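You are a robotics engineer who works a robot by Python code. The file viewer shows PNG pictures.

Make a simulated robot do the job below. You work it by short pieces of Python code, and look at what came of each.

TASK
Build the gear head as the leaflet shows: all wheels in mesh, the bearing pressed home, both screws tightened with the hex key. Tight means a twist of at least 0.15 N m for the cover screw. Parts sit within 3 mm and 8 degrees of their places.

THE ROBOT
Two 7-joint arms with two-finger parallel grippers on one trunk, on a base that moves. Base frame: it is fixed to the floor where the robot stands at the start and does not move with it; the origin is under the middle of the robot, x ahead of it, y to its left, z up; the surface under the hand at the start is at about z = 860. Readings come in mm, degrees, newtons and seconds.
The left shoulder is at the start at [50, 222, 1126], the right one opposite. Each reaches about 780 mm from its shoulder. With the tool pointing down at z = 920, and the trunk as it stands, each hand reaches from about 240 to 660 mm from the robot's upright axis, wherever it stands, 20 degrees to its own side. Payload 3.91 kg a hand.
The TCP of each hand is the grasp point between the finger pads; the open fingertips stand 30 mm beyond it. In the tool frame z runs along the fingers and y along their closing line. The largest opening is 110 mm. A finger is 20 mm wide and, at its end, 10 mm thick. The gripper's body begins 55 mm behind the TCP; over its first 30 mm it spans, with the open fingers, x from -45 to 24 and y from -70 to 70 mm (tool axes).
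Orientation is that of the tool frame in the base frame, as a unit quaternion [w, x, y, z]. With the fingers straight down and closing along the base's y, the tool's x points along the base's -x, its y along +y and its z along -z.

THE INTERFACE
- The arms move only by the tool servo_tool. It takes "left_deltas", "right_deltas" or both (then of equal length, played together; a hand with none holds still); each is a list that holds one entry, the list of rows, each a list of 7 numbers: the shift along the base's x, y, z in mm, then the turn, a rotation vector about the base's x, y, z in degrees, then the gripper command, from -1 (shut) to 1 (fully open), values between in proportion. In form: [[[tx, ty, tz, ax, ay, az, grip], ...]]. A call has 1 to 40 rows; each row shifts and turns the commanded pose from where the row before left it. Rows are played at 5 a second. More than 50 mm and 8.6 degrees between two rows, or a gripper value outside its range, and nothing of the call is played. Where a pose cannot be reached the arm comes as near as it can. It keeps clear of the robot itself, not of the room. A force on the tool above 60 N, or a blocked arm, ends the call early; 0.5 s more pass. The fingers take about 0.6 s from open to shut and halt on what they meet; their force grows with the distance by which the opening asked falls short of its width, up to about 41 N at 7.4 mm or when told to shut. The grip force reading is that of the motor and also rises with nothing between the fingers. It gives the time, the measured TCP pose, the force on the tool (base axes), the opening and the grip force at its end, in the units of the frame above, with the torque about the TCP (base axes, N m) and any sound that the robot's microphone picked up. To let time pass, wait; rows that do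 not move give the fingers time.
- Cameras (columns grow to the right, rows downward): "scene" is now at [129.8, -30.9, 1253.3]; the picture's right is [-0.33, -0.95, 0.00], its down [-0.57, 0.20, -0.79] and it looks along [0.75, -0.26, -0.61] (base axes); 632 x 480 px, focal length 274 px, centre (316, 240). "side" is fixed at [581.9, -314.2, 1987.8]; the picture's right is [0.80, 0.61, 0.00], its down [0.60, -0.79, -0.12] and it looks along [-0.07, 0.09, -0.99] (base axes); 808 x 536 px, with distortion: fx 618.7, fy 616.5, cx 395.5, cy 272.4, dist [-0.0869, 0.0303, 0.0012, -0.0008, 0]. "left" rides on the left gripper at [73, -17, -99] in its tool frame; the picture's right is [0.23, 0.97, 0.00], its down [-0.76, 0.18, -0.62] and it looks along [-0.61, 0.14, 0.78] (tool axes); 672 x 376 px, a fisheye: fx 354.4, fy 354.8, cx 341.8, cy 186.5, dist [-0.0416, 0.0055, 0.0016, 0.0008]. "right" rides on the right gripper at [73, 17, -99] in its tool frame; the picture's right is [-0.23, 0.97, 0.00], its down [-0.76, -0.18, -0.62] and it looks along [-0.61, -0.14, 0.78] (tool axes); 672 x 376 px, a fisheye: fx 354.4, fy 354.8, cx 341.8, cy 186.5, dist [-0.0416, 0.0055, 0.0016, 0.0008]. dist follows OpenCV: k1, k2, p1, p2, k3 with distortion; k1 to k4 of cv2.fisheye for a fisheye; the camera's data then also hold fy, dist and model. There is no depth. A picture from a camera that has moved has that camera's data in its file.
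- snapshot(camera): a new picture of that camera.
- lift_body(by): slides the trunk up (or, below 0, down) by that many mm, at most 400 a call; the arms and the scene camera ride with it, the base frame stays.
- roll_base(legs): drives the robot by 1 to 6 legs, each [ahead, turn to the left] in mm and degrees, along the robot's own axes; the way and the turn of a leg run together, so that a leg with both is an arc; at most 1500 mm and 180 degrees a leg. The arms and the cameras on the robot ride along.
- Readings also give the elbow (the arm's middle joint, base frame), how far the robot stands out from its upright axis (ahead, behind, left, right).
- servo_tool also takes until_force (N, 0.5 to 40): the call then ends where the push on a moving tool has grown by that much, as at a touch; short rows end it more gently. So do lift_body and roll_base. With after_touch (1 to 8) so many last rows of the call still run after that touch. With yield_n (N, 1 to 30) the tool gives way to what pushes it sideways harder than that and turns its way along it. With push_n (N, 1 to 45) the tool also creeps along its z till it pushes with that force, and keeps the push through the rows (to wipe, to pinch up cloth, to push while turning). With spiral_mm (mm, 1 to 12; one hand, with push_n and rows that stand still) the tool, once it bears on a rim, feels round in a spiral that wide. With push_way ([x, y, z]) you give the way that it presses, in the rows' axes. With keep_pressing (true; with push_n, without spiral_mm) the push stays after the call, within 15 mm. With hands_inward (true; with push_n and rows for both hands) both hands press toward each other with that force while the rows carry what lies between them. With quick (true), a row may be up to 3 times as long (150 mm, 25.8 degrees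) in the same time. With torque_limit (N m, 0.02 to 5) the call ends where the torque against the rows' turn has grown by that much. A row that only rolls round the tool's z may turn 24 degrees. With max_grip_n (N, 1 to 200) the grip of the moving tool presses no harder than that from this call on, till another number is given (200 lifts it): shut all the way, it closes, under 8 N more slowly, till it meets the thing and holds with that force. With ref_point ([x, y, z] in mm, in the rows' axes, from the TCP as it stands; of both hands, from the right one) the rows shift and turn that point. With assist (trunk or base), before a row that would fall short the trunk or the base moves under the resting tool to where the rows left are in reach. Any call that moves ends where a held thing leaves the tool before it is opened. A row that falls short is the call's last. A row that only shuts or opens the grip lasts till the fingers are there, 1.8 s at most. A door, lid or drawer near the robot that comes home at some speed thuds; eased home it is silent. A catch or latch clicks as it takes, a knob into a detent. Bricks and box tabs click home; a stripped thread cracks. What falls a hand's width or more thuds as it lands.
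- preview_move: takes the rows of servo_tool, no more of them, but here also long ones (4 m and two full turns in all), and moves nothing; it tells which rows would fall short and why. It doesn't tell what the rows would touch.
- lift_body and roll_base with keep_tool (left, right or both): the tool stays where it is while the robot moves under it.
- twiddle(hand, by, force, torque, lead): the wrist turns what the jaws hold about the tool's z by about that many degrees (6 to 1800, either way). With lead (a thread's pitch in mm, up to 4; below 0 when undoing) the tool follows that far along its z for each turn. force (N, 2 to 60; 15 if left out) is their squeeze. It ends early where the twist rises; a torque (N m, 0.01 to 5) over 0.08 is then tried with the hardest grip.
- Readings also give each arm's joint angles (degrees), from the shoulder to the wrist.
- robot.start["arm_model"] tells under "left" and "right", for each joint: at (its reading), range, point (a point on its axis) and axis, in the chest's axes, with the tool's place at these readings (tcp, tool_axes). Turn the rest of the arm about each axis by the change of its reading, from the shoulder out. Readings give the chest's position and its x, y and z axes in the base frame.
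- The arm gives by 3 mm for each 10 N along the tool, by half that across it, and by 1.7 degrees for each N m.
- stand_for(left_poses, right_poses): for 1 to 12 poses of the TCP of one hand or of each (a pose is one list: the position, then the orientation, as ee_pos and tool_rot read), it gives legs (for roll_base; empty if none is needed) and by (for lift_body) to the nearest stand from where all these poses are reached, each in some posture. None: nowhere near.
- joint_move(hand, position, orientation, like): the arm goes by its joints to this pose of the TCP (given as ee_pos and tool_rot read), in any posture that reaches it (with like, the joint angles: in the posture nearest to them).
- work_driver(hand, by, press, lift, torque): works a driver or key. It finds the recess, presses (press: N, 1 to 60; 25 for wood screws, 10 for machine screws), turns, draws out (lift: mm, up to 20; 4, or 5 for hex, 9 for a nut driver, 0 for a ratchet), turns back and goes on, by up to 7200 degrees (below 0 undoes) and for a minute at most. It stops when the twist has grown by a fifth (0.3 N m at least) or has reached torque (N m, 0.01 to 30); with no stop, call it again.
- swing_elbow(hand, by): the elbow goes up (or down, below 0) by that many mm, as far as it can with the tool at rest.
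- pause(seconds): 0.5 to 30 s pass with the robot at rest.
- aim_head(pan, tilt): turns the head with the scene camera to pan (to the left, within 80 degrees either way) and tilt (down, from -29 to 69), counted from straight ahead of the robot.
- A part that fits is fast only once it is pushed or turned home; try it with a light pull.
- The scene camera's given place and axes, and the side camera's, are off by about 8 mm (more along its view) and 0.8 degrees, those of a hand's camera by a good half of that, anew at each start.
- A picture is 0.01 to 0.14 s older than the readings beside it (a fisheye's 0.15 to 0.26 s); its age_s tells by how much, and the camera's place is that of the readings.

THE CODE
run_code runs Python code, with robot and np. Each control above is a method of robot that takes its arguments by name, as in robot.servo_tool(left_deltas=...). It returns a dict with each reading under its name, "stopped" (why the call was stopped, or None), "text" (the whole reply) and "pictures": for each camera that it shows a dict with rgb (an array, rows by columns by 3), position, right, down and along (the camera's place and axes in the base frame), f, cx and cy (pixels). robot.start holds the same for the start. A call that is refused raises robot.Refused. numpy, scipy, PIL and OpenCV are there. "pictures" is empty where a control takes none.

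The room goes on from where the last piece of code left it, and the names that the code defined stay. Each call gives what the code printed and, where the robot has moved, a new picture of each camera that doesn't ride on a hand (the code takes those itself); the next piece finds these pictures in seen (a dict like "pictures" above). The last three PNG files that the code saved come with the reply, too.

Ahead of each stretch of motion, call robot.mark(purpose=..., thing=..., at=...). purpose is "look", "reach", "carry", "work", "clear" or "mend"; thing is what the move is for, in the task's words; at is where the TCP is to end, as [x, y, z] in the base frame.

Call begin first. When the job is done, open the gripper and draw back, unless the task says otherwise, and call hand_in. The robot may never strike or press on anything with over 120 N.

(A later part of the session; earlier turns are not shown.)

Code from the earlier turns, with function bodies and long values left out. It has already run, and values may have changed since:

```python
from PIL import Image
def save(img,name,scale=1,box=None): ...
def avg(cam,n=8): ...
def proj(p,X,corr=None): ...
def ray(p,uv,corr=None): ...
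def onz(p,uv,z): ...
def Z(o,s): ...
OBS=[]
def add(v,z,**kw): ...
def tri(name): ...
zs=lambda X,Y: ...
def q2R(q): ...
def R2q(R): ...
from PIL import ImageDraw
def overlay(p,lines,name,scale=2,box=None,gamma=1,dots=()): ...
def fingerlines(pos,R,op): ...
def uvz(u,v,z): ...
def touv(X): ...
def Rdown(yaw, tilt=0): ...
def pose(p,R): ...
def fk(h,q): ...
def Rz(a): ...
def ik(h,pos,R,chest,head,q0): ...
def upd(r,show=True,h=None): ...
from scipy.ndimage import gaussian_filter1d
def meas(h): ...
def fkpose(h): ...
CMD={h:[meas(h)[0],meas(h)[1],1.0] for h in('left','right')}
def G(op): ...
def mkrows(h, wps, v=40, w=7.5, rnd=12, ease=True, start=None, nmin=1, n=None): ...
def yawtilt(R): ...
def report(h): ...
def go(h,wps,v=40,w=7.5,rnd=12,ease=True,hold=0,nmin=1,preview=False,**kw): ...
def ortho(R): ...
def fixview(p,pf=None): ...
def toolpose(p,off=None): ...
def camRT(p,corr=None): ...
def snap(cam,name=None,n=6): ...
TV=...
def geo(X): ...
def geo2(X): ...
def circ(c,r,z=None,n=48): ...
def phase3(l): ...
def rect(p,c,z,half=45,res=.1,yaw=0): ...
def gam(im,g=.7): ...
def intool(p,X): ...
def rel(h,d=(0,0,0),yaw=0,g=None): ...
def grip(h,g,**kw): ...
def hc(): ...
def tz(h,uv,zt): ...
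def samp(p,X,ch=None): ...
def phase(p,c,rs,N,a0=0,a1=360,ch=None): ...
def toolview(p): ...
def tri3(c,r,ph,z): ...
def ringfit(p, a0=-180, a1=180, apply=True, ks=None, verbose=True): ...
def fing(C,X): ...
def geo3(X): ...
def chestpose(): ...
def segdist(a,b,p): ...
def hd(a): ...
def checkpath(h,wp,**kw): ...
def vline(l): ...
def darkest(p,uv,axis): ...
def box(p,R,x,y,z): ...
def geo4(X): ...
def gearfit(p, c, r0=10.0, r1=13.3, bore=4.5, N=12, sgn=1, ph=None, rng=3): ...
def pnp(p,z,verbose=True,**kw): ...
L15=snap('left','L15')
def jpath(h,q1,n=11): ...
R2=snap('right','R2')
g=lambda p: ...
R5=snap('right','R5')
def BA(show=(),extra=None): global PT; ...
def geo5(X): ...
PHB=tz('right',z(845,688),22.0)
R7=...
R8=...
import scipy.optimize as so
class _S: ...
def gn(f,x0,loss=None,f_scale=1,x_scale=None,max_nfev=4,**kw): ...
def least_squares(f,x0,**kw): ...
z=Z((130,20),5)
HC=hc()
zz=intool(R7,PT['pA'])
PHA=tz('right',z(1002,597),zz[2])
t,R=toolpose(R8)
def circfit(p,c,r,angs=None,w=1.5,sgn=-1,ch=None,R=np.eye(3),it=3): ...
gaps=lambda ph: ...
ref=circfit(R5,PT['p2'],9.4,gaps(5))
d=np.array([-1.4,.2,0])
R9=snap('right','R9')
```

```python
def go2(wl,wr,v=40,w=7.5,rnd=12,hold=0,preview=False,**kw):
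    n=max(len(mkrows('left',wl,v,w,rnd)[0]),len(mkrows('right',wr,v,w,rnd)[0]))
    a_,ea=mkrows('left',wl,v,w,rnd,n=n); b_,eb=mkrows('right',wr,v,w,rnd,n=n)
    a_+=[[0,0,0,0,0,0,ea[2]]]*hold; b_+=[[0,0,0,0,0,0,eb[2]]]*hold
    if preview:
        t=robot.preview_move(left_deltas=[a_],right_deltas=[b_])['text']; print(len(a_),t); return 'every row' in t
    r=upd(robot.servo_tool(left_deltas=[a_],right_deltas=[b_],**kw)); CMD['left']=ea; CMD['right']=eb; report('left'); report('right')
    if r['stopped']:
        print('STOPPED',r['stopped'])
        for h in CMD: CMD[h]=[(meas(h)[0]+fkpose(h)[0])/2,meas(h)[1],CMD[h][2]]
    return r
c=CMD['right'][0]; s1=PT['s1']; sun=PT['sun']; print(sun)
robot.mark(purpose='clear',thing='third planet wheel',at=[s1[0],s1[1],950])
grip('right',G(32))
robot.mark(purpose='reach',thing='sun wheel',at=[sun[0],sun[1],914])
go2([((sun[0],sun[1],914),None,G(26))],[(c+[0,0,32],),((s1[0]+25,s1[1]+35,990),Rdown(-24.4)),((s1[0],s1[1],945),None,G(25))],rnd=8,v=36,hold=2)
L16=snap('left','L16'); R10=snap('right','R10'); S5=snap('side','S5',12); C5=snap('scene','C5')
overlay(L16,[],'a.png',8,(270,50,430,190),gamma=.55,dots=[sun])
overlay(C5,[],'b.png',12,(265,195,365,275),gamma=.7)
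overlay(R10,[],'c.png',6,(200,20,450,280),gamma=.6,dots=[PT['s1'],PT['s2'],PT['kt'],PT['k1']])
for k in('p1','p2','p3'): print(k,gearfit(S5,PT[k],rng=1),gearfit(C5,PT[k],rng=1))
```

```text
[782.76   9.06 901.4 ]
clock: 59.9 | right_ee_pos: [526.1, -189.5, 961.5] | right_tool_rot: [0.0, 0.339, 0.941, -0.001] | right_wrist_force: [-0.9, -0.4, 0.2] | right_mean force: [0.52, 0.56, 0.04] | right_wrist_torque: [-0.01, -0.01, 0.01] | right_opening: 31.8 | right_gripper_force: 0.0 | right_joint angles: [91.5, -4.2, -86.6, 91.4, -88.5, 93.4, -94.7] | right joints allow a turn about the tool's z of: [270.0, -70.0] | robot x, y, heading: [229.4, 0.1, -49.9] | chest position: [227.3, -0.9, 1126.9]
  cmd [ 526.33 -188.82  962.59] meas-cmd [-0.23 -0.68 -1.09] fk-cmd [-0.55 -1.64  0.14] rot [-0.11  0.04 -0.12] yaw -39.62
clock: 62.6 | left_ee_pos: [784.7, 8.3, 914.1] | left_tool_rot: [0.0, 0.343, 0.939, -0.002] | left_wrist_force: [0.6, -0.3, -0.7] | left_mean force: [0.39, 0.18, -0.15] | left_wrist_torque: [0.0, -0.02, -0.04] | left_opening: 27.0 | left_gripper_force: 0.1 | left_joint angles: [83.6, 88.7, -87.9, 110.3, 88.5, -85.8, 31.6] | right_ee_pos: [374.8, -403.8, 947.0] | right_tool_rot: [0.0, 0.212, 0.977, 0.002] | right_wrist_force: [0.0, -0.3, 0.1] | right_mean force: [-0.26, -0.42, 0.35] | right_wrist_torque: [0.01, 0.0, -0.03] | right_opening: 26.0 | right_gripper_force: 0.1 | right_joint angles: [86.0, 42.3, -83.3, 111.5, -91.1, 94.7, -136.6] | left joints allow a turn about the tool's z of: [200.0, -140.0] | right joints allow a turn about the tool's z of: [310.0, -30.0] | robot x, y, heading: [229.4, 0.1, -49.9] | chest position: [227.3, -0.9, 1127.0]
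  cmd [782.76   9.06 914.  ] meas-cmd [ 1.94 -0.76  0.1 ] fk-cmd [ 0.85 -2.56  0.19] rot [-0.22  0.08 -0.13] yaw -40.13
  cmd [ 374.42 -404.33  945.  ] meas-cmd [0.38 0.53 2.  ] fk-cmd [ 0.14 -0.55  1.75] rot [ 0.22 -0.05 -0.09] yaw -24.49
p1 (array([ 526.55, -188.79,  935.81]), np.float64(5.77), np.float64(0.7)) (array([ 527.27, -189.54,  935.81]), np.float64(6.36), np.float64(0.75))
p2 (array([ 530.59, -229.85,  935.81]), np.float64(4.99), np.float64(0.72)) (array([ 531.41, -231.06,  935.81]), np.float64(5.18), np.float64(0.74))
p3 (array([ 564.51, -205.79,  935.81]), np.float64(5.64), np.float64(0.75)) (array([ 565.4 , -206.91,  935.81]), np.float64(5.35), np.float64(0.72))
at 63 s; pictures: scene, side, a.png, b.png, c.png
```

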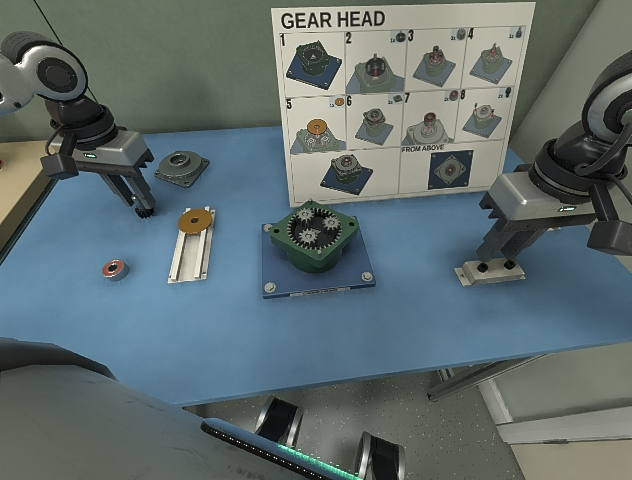

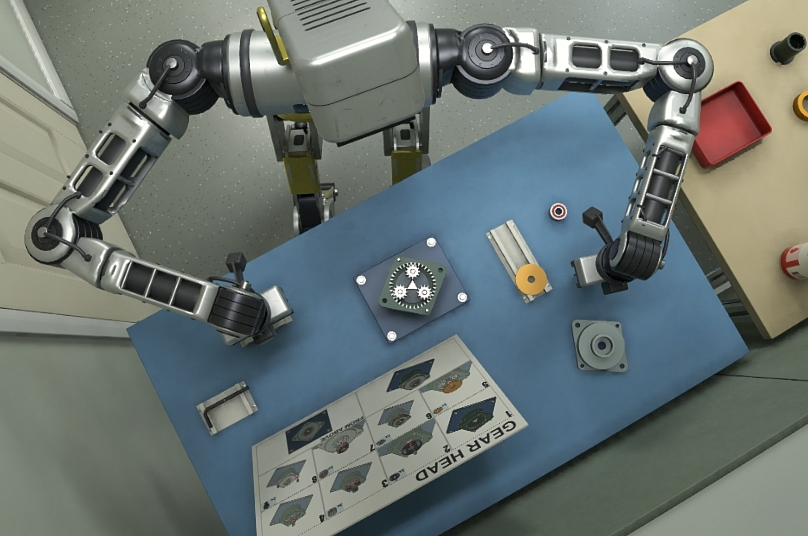

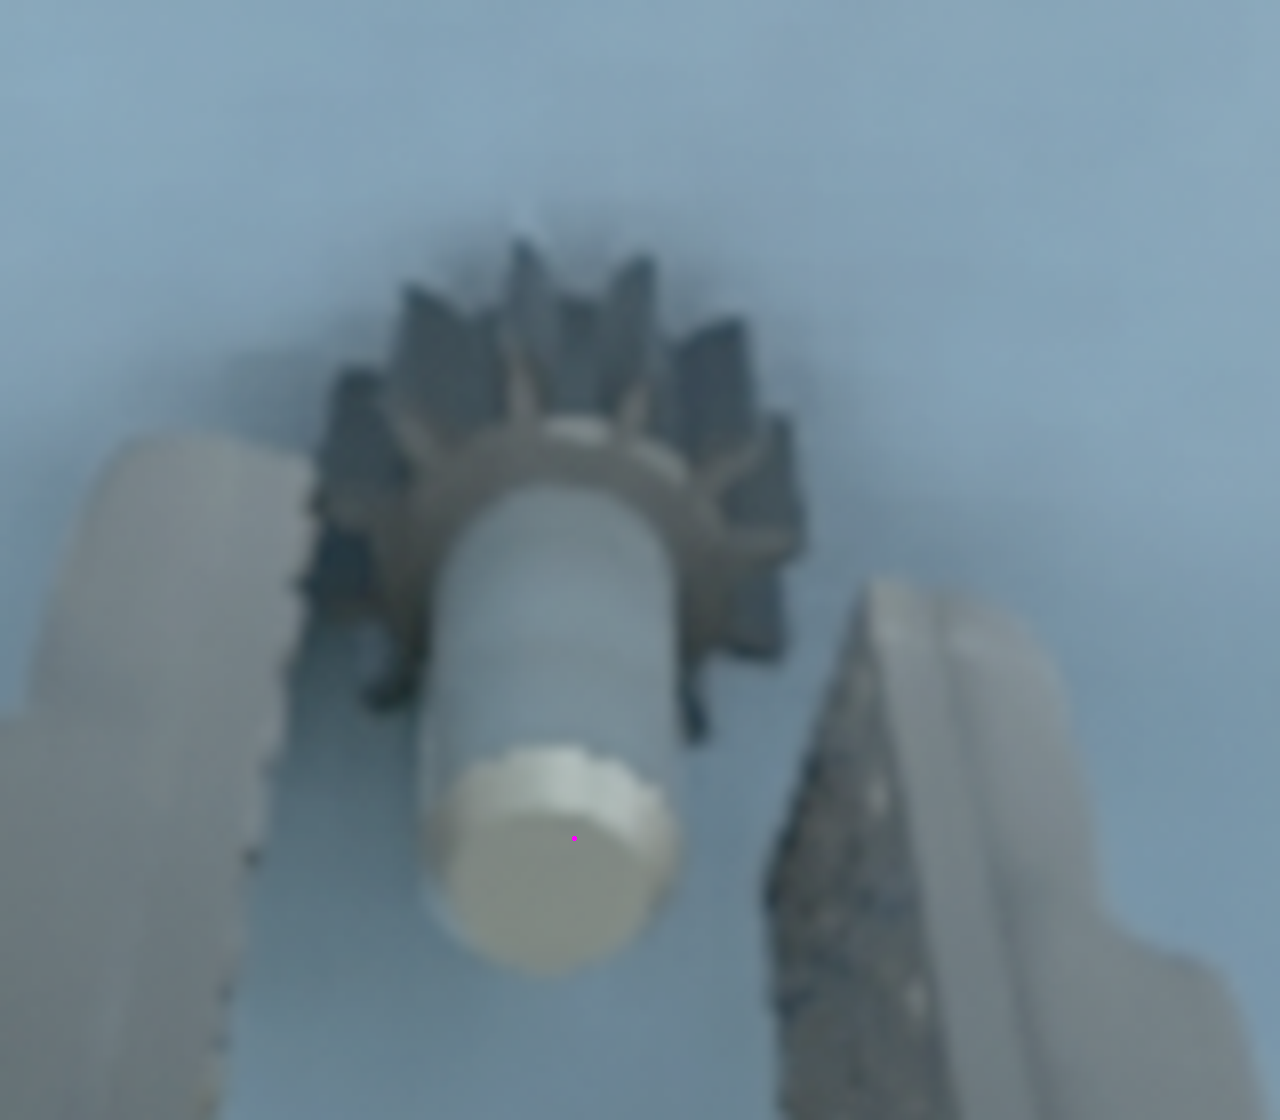

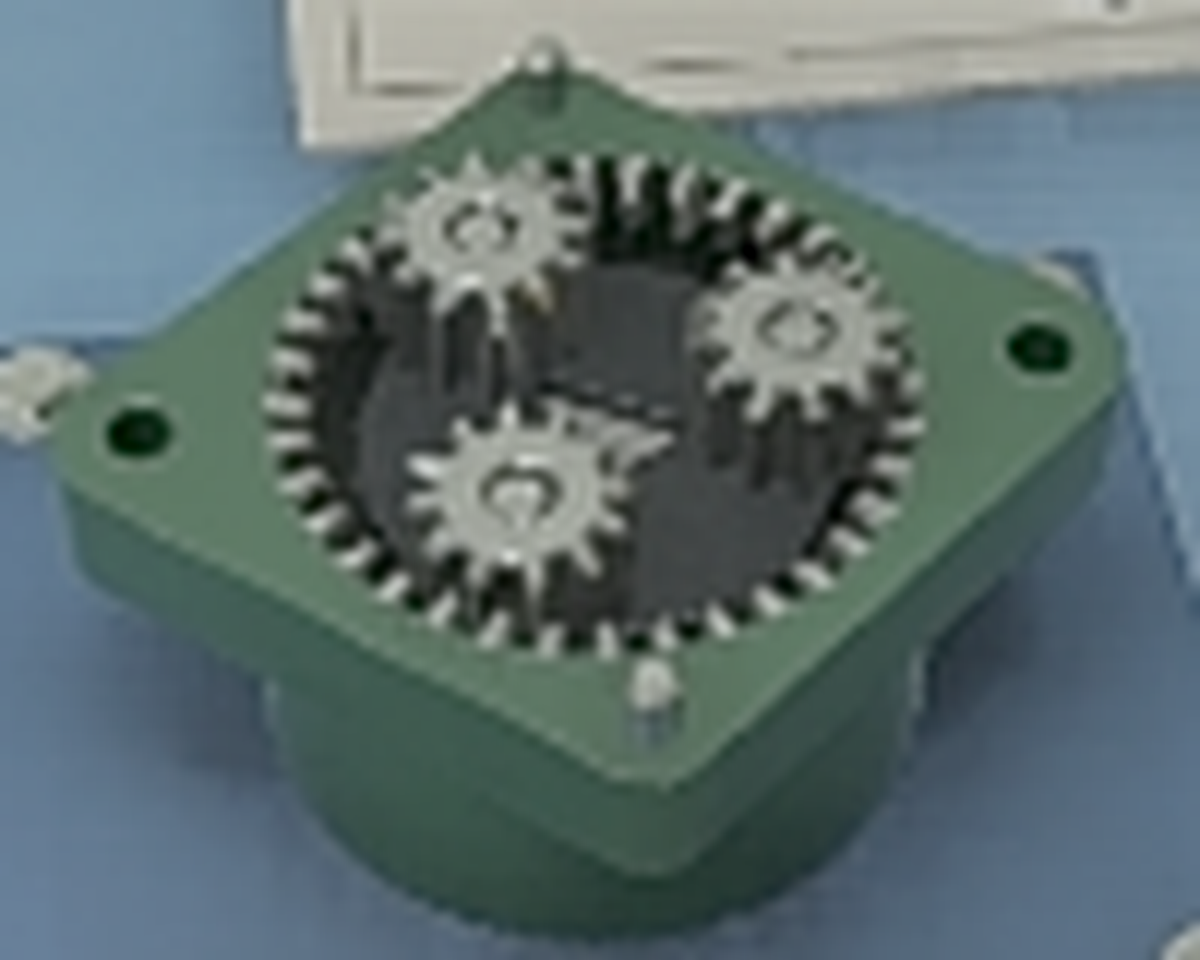

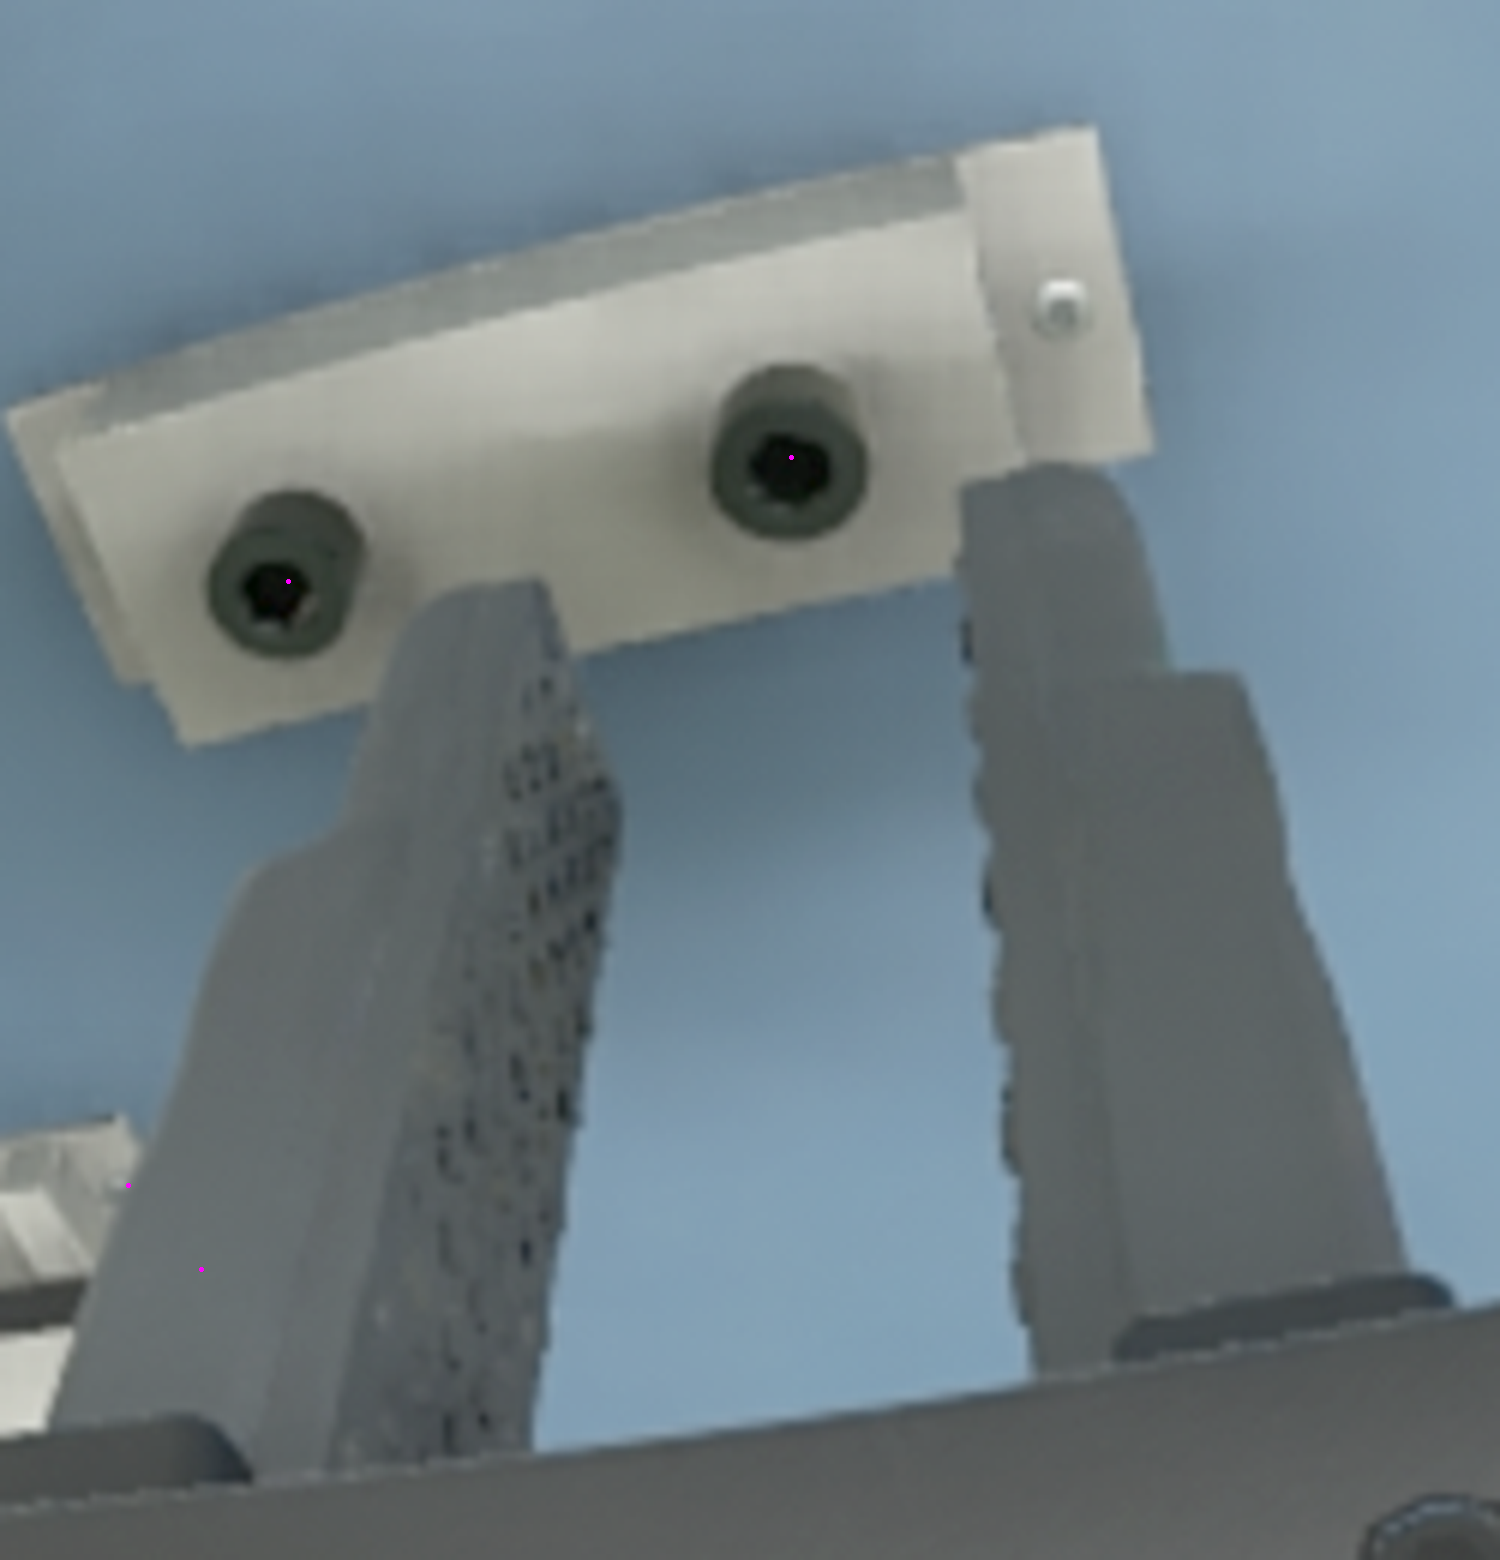

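```python
grip('left',-1,max_grip_n=25)
L17=snap('left','L17'); t,R=toolpose(L17); print(t)
overlay(L17,[],'a.png',8,(270,50,430,190),gamma=.55)
zt=914-876.5
ims=[rect(toolview(p),(0,0),z_,half=20,res=.08) for p,z_ in((L16,zt),(L17,zt),(L17,zt+15))]
im=Image.fromarray(gam(np.hstack(ims),.5)); d=ImageDraw.Draw(im)
for k in range(3):
    d.line([(250+500*k,0),(250+500*k,500)],fill='red'); d.line([(500*k,250),(500*k+500,250)],fill='red')
im.save('b.png')
for p in(L16,L17):
    print(circfit(toolview(p),(0,0,zt),6,np.arange(-70,50,5),w=2),circfit(toolview(p),(-1,0,10.5),5,np.arange(100,260,5),w=2))
```

```text
clock: 63.9 | left_ee_pos: [784.8, 8.3, 914.1] | left_tool_rot: [0.0, 0.343, 0.939, -0.002] | left_wrist_force: [0.5, -0.2, -0.3] | left_mean force: [-0.19, -0.09, 0.17] | left_wrist_torque: [-0.01, -0.02, 0.02] | left_opening: 11.0 | left_gripper_force: 19.5 | left_joint angles: [83.6, 88.7, -87.9, 110.3, 88.5, -85.8, 31.6] | left joints allow a turn about the tool's z of: [200.0, -140.0] | robot x, y, heading: [229.4, 0.1, -49.9] | chest position: [227.3, -0.9, 1127.0]
  cmd [782.76   9.06 914.  ] meas-cmd [ 2.04 -0.76  0.1 ] fk-cmd [ 0.85 -2.56  0.19] rot [-0.22  0.08 -0.13] yaw -40.13
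[783.73   7.06 913.65]
(array([ 1.47,  0.23, 37.5 ]), 5.701, 0.02) (array([ 1.09, -0.46, 10.5 ]), 5.536, 0.05)
(array([ 1.04,  0.26, 37.5 ]), 5.991, 0.05) (array([-3.6,  0.7, 10.5]), 3.87, 0.18)
at 64 s; pictures: scene, side, a.png, b.png
```

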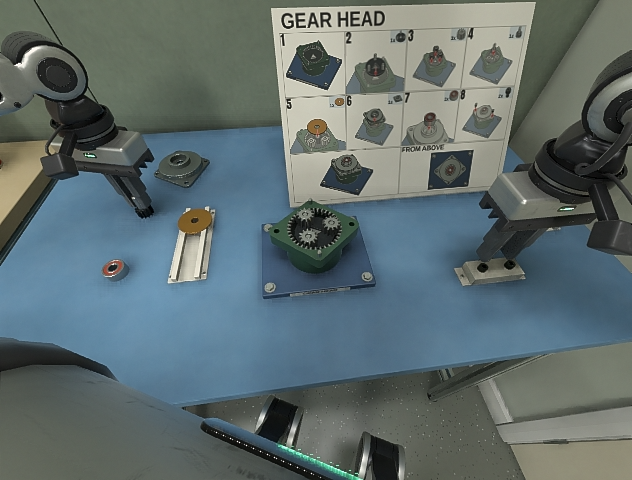

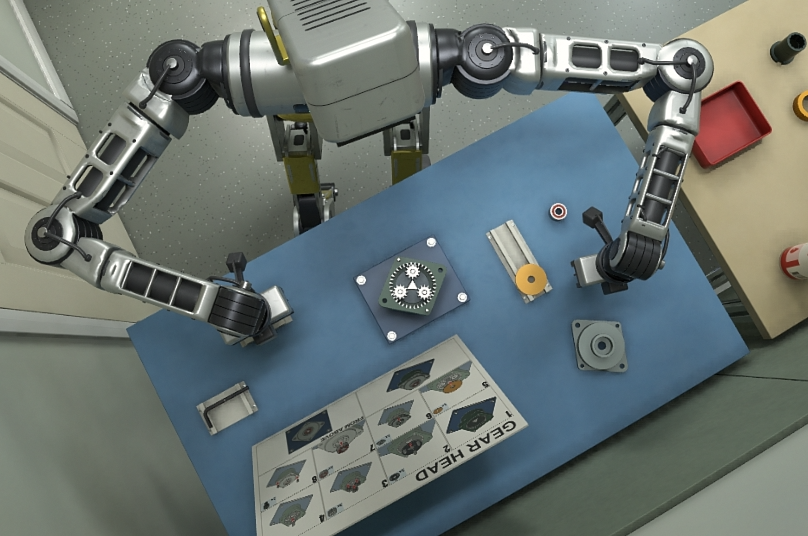

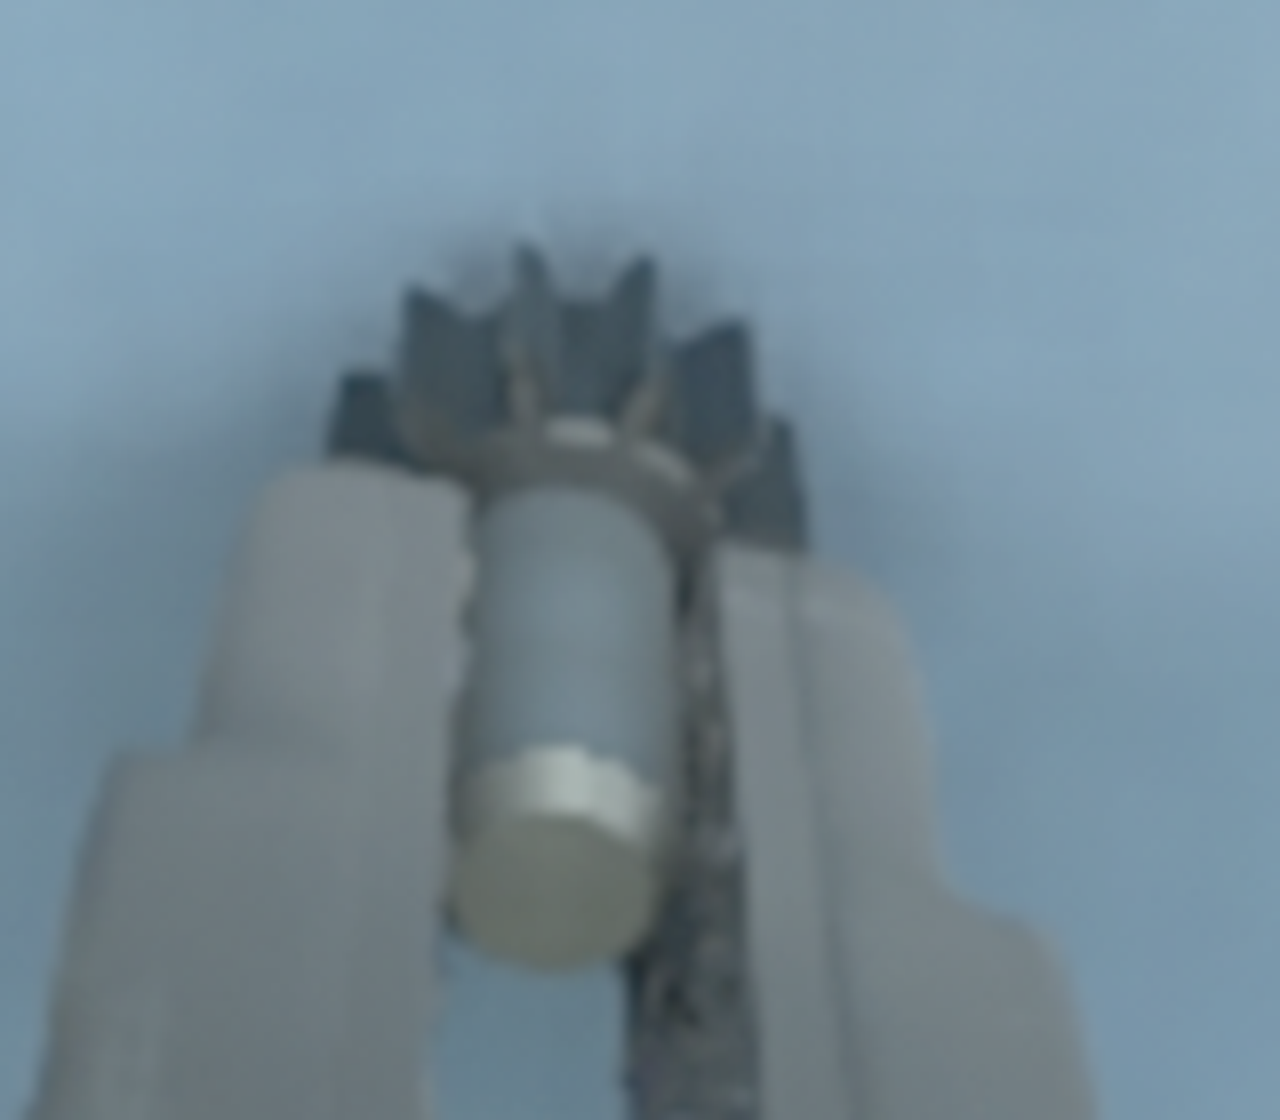

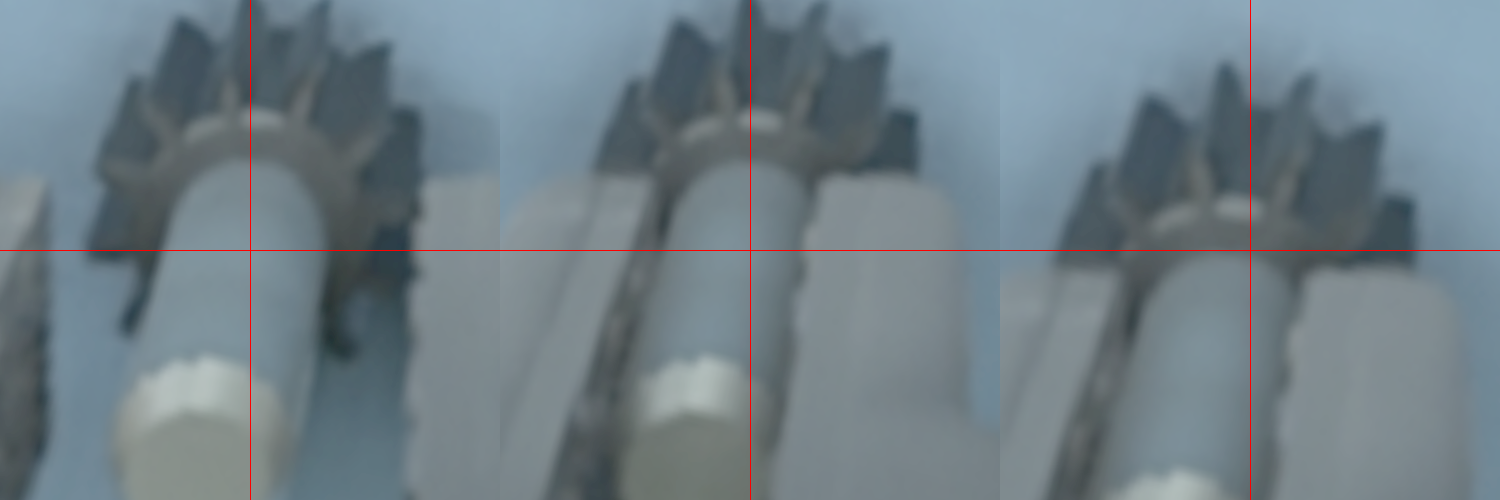

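```python
z=Z((270,50),8); Q=np.array([z(*q) for q in[(345,368),(410,285),(522,240),(652,254),(746,316),(789,415)]])
def f(x): return np.r_[(proj(TV['left'],[np.r_[x[:3]]+13.5*hd(x[3]+30*k) for k in range(-3,3)])-Q).ravel()/.4,(x[2]-52.5)/1]
s=so.least_squares(f,[1,0,52.5,7]); print(s.x,s.fun); SH=s.x
# tool angle t -> base angle = heading+180-t ; want teeth at 20.5 mod 30
yaw=(20.5+SH[3])%30-60; R=Rdown(yaw); cen=phase3([PT[k] for k in('p1','p2','p3')])[0]
T=cen-R@np.array([SH[0],0.1,0]); T[2]=936.5+54+4; print(yaw,T)
robot.mark(purpose='carry',thing='sun wheel',at=[T[0],T[1],973.5])
c=CMD['left'][0]
go('left',[(c+[0,0,35],),(c+[-70,-60,100],R),(T+[15,13,17],R),(T,R)],rnd=8,v=36,hold=2)
L18=snap('left','L18')
overlay(L18,[],'b.png',5,(190,0,510,230),gamma=.7,dots=[PT[k] for k in('hL','hR','dN','dF','p1','p2','p3')])
```

```text
[ 1.63  0.13 53.57  8.06] [-0.87  1.48  0.51 -0.65  0.79 -0.92 -1.16 -1.26  0.07  0.47  0.66  1.03  1.07]
-31.439891488271954 [ 541.96 -209.17  994.5 ]
clock: 67.1 | left_ee_pos: [542.1, -209.8, 994.3] | left_tool_rot: [0.001, 0.271, 0.963, 0.0] | left_wrist_force: [0.2, 0.2, 0.1] | left_mean force: [-0.3, 0.05, -1.15] | left_wrist_torque: [-0.03, 0.03, 0.03] | left_opening: 10.9 | left_gripper_force: 24.0 | left_joint angles: [96.0, 37.1, -85.1, 117.3, 98.1, -95.4, 99.5] | left joints allow a turn about the tool's z of: [270.0, -70.0] | robot x, y, heading: [229.4, 0.2, -49.9] | chest position: [228.2, -1.4, 1127.5]
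  cmd [ 541.96 -209.17  994.5 ] meas-cmd [ 0.14 -0.63 -0.2 ] fk-cmd [ 1.31 -2.52  0.4 ] rot [-0.03 -0.11  0.01] yaw -31.43
at 67 s; pictures: scene, side, b.png
```

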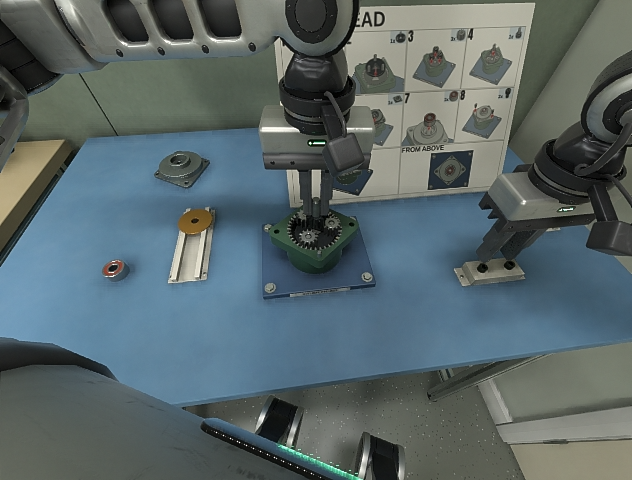

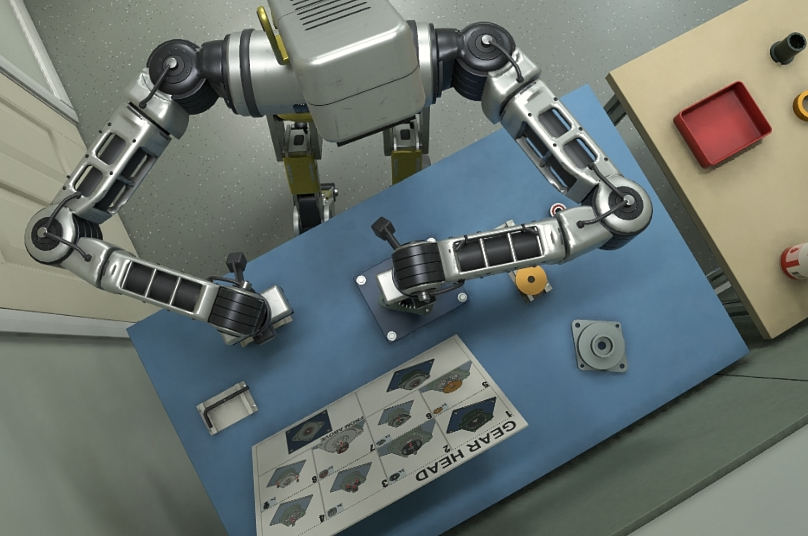

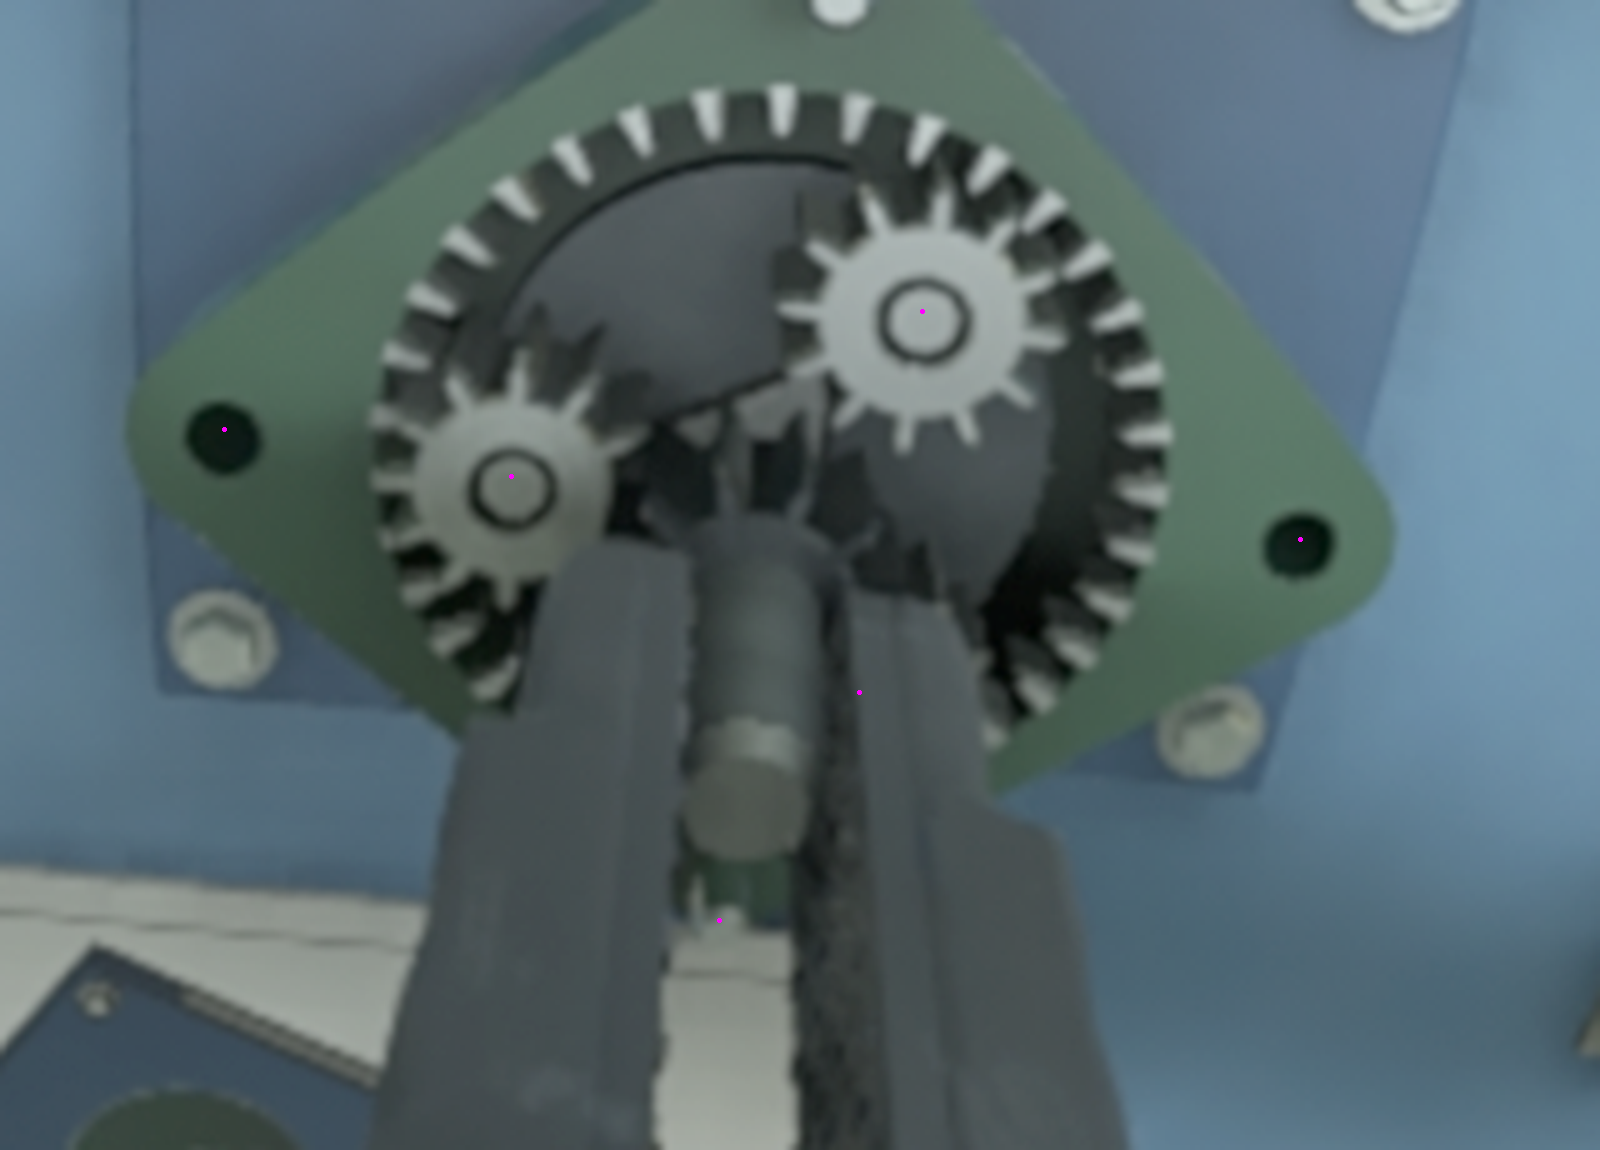

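```python
z=Z((190,0),5)
add('L18',z,hL=(1299,546,.25),hR=(224,439,.25),p1=(924,320,.25),p2=(513,489,.25))
BA(['p1','p2','p3'],geo4); HC=hc(); cen=phase3([PT[k] for k in('p1','p2','p3')])[0]; t,R=toolpose(L18)
d=(cen+HC)/2-(t+R@np.array([1.3,.15,53.6])); print(cen,HC,d); d[2]=0
go('left',[rel('left',d+[0,0,-2.5]),rel('left',d+[0,0,-24])],v=2.5,rnd=0,until_force=5)
L19=snap('left','L19'); print(toolpose(L19)[0])
overlay(L19,[],'b.png',5,(170,0,530,230),gamma=.6,dots=[PT[k] for k in('hL','hR','dN','dF','p1','p2','p3')])
```

```text
rms 0.48 max 2.02
side [ 0.75  1.44 -4.18  0.31  0.13  0.38] [2.76 3.3  1.37 0.17 0.15 0.09]
scene [-0.8   0.98 -2.6  -0.29  0.26 -0.39] [1.03 1.27 0.91 0.16 0.12 0.1 ]
left [ 1.22 -1.02  2.93 -0.53  0.15 -0.19] [0.29 0.31 0.36 0.11 0.1  0.08]
right [ 5.13  1.45  7.83 -0.39 -0.12 -0.09] [0.31 0.32 0.39 0.11 0.1  0.09]
S3 [ 0. -0. -0. -0. -0. -0.]
L18 [-0.66  0.17 -0.26  0.02 -0.   -0.03]
p1 [ 526.83 -188.59  936.1 ] [0.29 0.27 0.42]
p2 [ 530.91 -230.26  936.11] [0.3  0.32 0.43]
p3 [ 564.44 -205.68  936.1 ] [0.35 0.33 0.43]
[ 540.73 -208.17  936.1 ] [ 540.72 -207.66  929.92] [-0.14  1.8  -7.47]
clock: 70.0 | left_ee_pos: [542.0, -209.1, 974.3] | left_tool_rot: [0.001, 0.271, 0.963, 0.0] | left_wrist_force: [0.3, -0.6, 0.4] | left_wrist_torque: [0.0, 0.04, 0.0] | left_opening: 10.9 | left_gripper_force: 24.4 | left_joint angles: [93.7, 37.5, -86.5, 118.3, 95.1, -93.7, 99.7] | left joints allow a turn about the tool's z of: [270.0, -70.0] | robot x, y, heading: [229.4, 0.1, -49.9] | chest position: [228.1, -1.4, 1127.5] | stopped in row 12 (left hand): the force on the tool changed by as much as was asked; the commanded pose now lies on the row's line, as far along as the tool got
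  cmd [ 541.82 -207.37  970.5 ] meas-cmd [ 0.18 -1.73  3.8 ] fk-cmd [ 1.32 -3.32  4.49] rot [-0.03 -0.11  0.01] yaw -31.43
STOPPED stopped in row 12 (left hand): the force on the tool changed by as much as was asked; the commanded pose now lies on the row's line, as far along as the tool got
[ 542.33 -209.93  974.42]
at 70 s; pictures: scene, side, b.png
```

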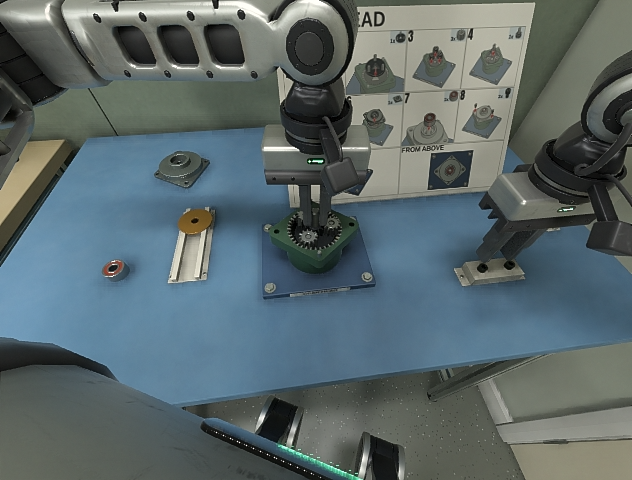

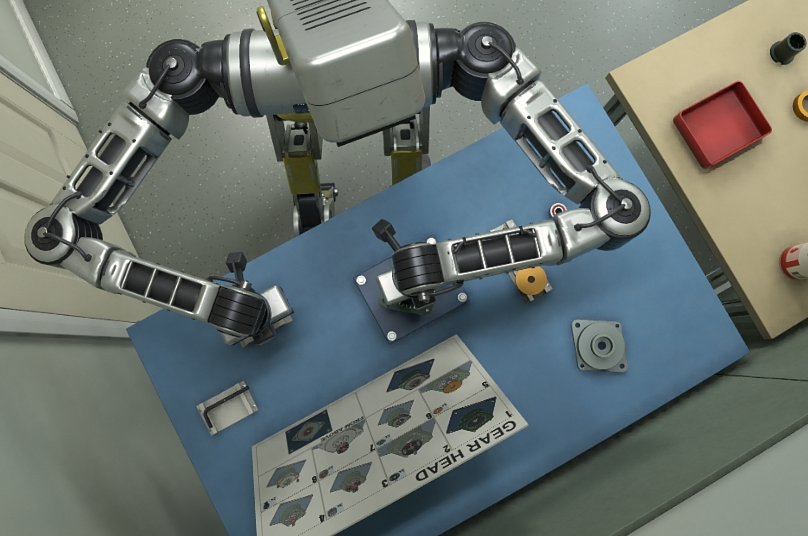

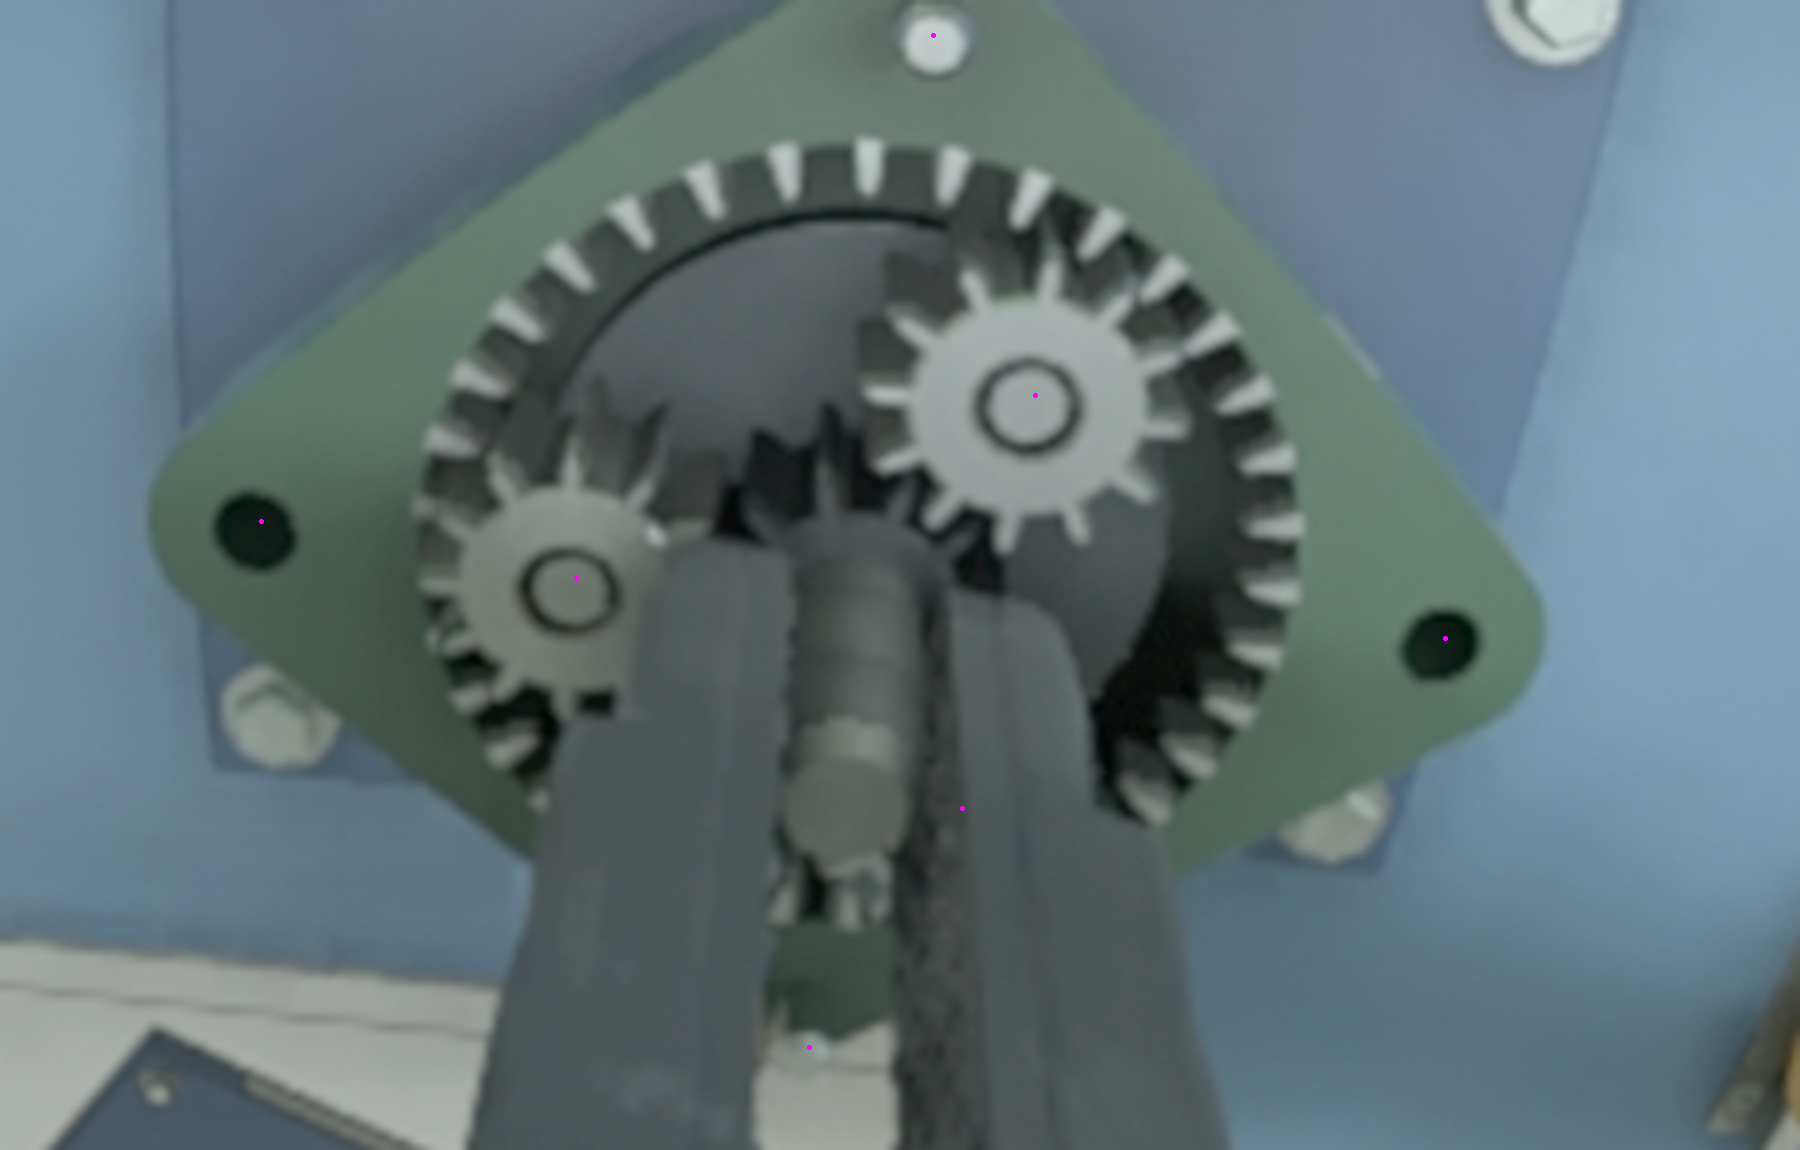

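```python
z=Z((170,0),5)
add('L19',z,hL=(1441,646,.25),hR=(256,532,.25),p1=(1029,406,.25),p2=(571,591,.25),dN=(934,44,.3))
add('L15',Z((0,0),2),wash=(335,53,.5),vL=(700,425,.6)); L15['loose']=3
BA(['wash','dN'],geo4); HC=hc(); t,R=toolpose(L19); d=HC-(t+R@np.array([1.3,.15,53.6])); print(t,d)
print('shaft top in tool',[tz('left',z(845,810),k) for k in(6,8,10)])
if np.hypot(d[0],d[1])<.8:
    c=CMD['left'][0]; w_=PT['wash']; T=np.array([w_[0],w_[1],899.3])
    robot.mark(purpose='clear',thing='sun wheel',at=[c[0],c[1],c[2]+40])
    grip('left',G(22))
    robot.mark(purpose='reach',thing='washer',at=[float(x) for x in T])
    go('left',[(c+[0,0,42],),((c[0]+40,c[1]+35,1020),None,G(40)),((T[0],T[1],945),Rdown(-24.4),G(72)),(T,None,G(70))],rnd=8,v=32,hold=2)
    L20=snap('left','L20'); C6=snap('scene','C6'); S6=snap('side','S6',12)
    overlay(L20,[circ(w_,29)],'b.png',5,(190,10,510,230),gamma=.7,dots=[w_])
    overlay(C6,[],'a.png',12,(265,190,365,270),gamma=.6)
```

```text
rms 0.49 max 2.17
side [ 0.87  1.38 -4.19  0.31  0.13  0.38] [2.7  3.28 1.34 0.17 0.14 0.09]
scene [-0.94  1.09 -2.64 -0.26  0.27 -0.39] [1.01 1.24 0.9  0.16 0.12 0.1 ]
left [ 1.12 -1.09  2.92 -0.55  0.19 -0.19] [0.28 0.3  0.35 0.1  0.09 0.07]
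right [ 5.09  1.41  7.83 -0.41 -0.1  -0.09] [0.31 0.32 0.39 0.11 0.1  0.09]
L19 [-0.46  0.57 -0.45  0.02 -0.01 -0.01]
L15 [ 0.43 -1.02  0.57 -0.02  0.02  0.06]
  outlier L8 p2 [-0.01  0.65]
  outlier R8 dN [ 0.16 -0.74]
wash [705.13 -62.54 873.69] [0.69 0.47 0.79]
dN [ 495.27 -187.23  938.82] [0.28 0.26 0.37]
[ 541.87 -209.36  973.97] [-0.17  0.97  9.57]
shaft top in tool [array([ 2.94, -0.31,  6.  ]), array([ 1.57, -0.01,  8.  ]), array([ 0.2,  0.3, 10. ])]
at 70 s; pictures: none, as the robot has not moved
```

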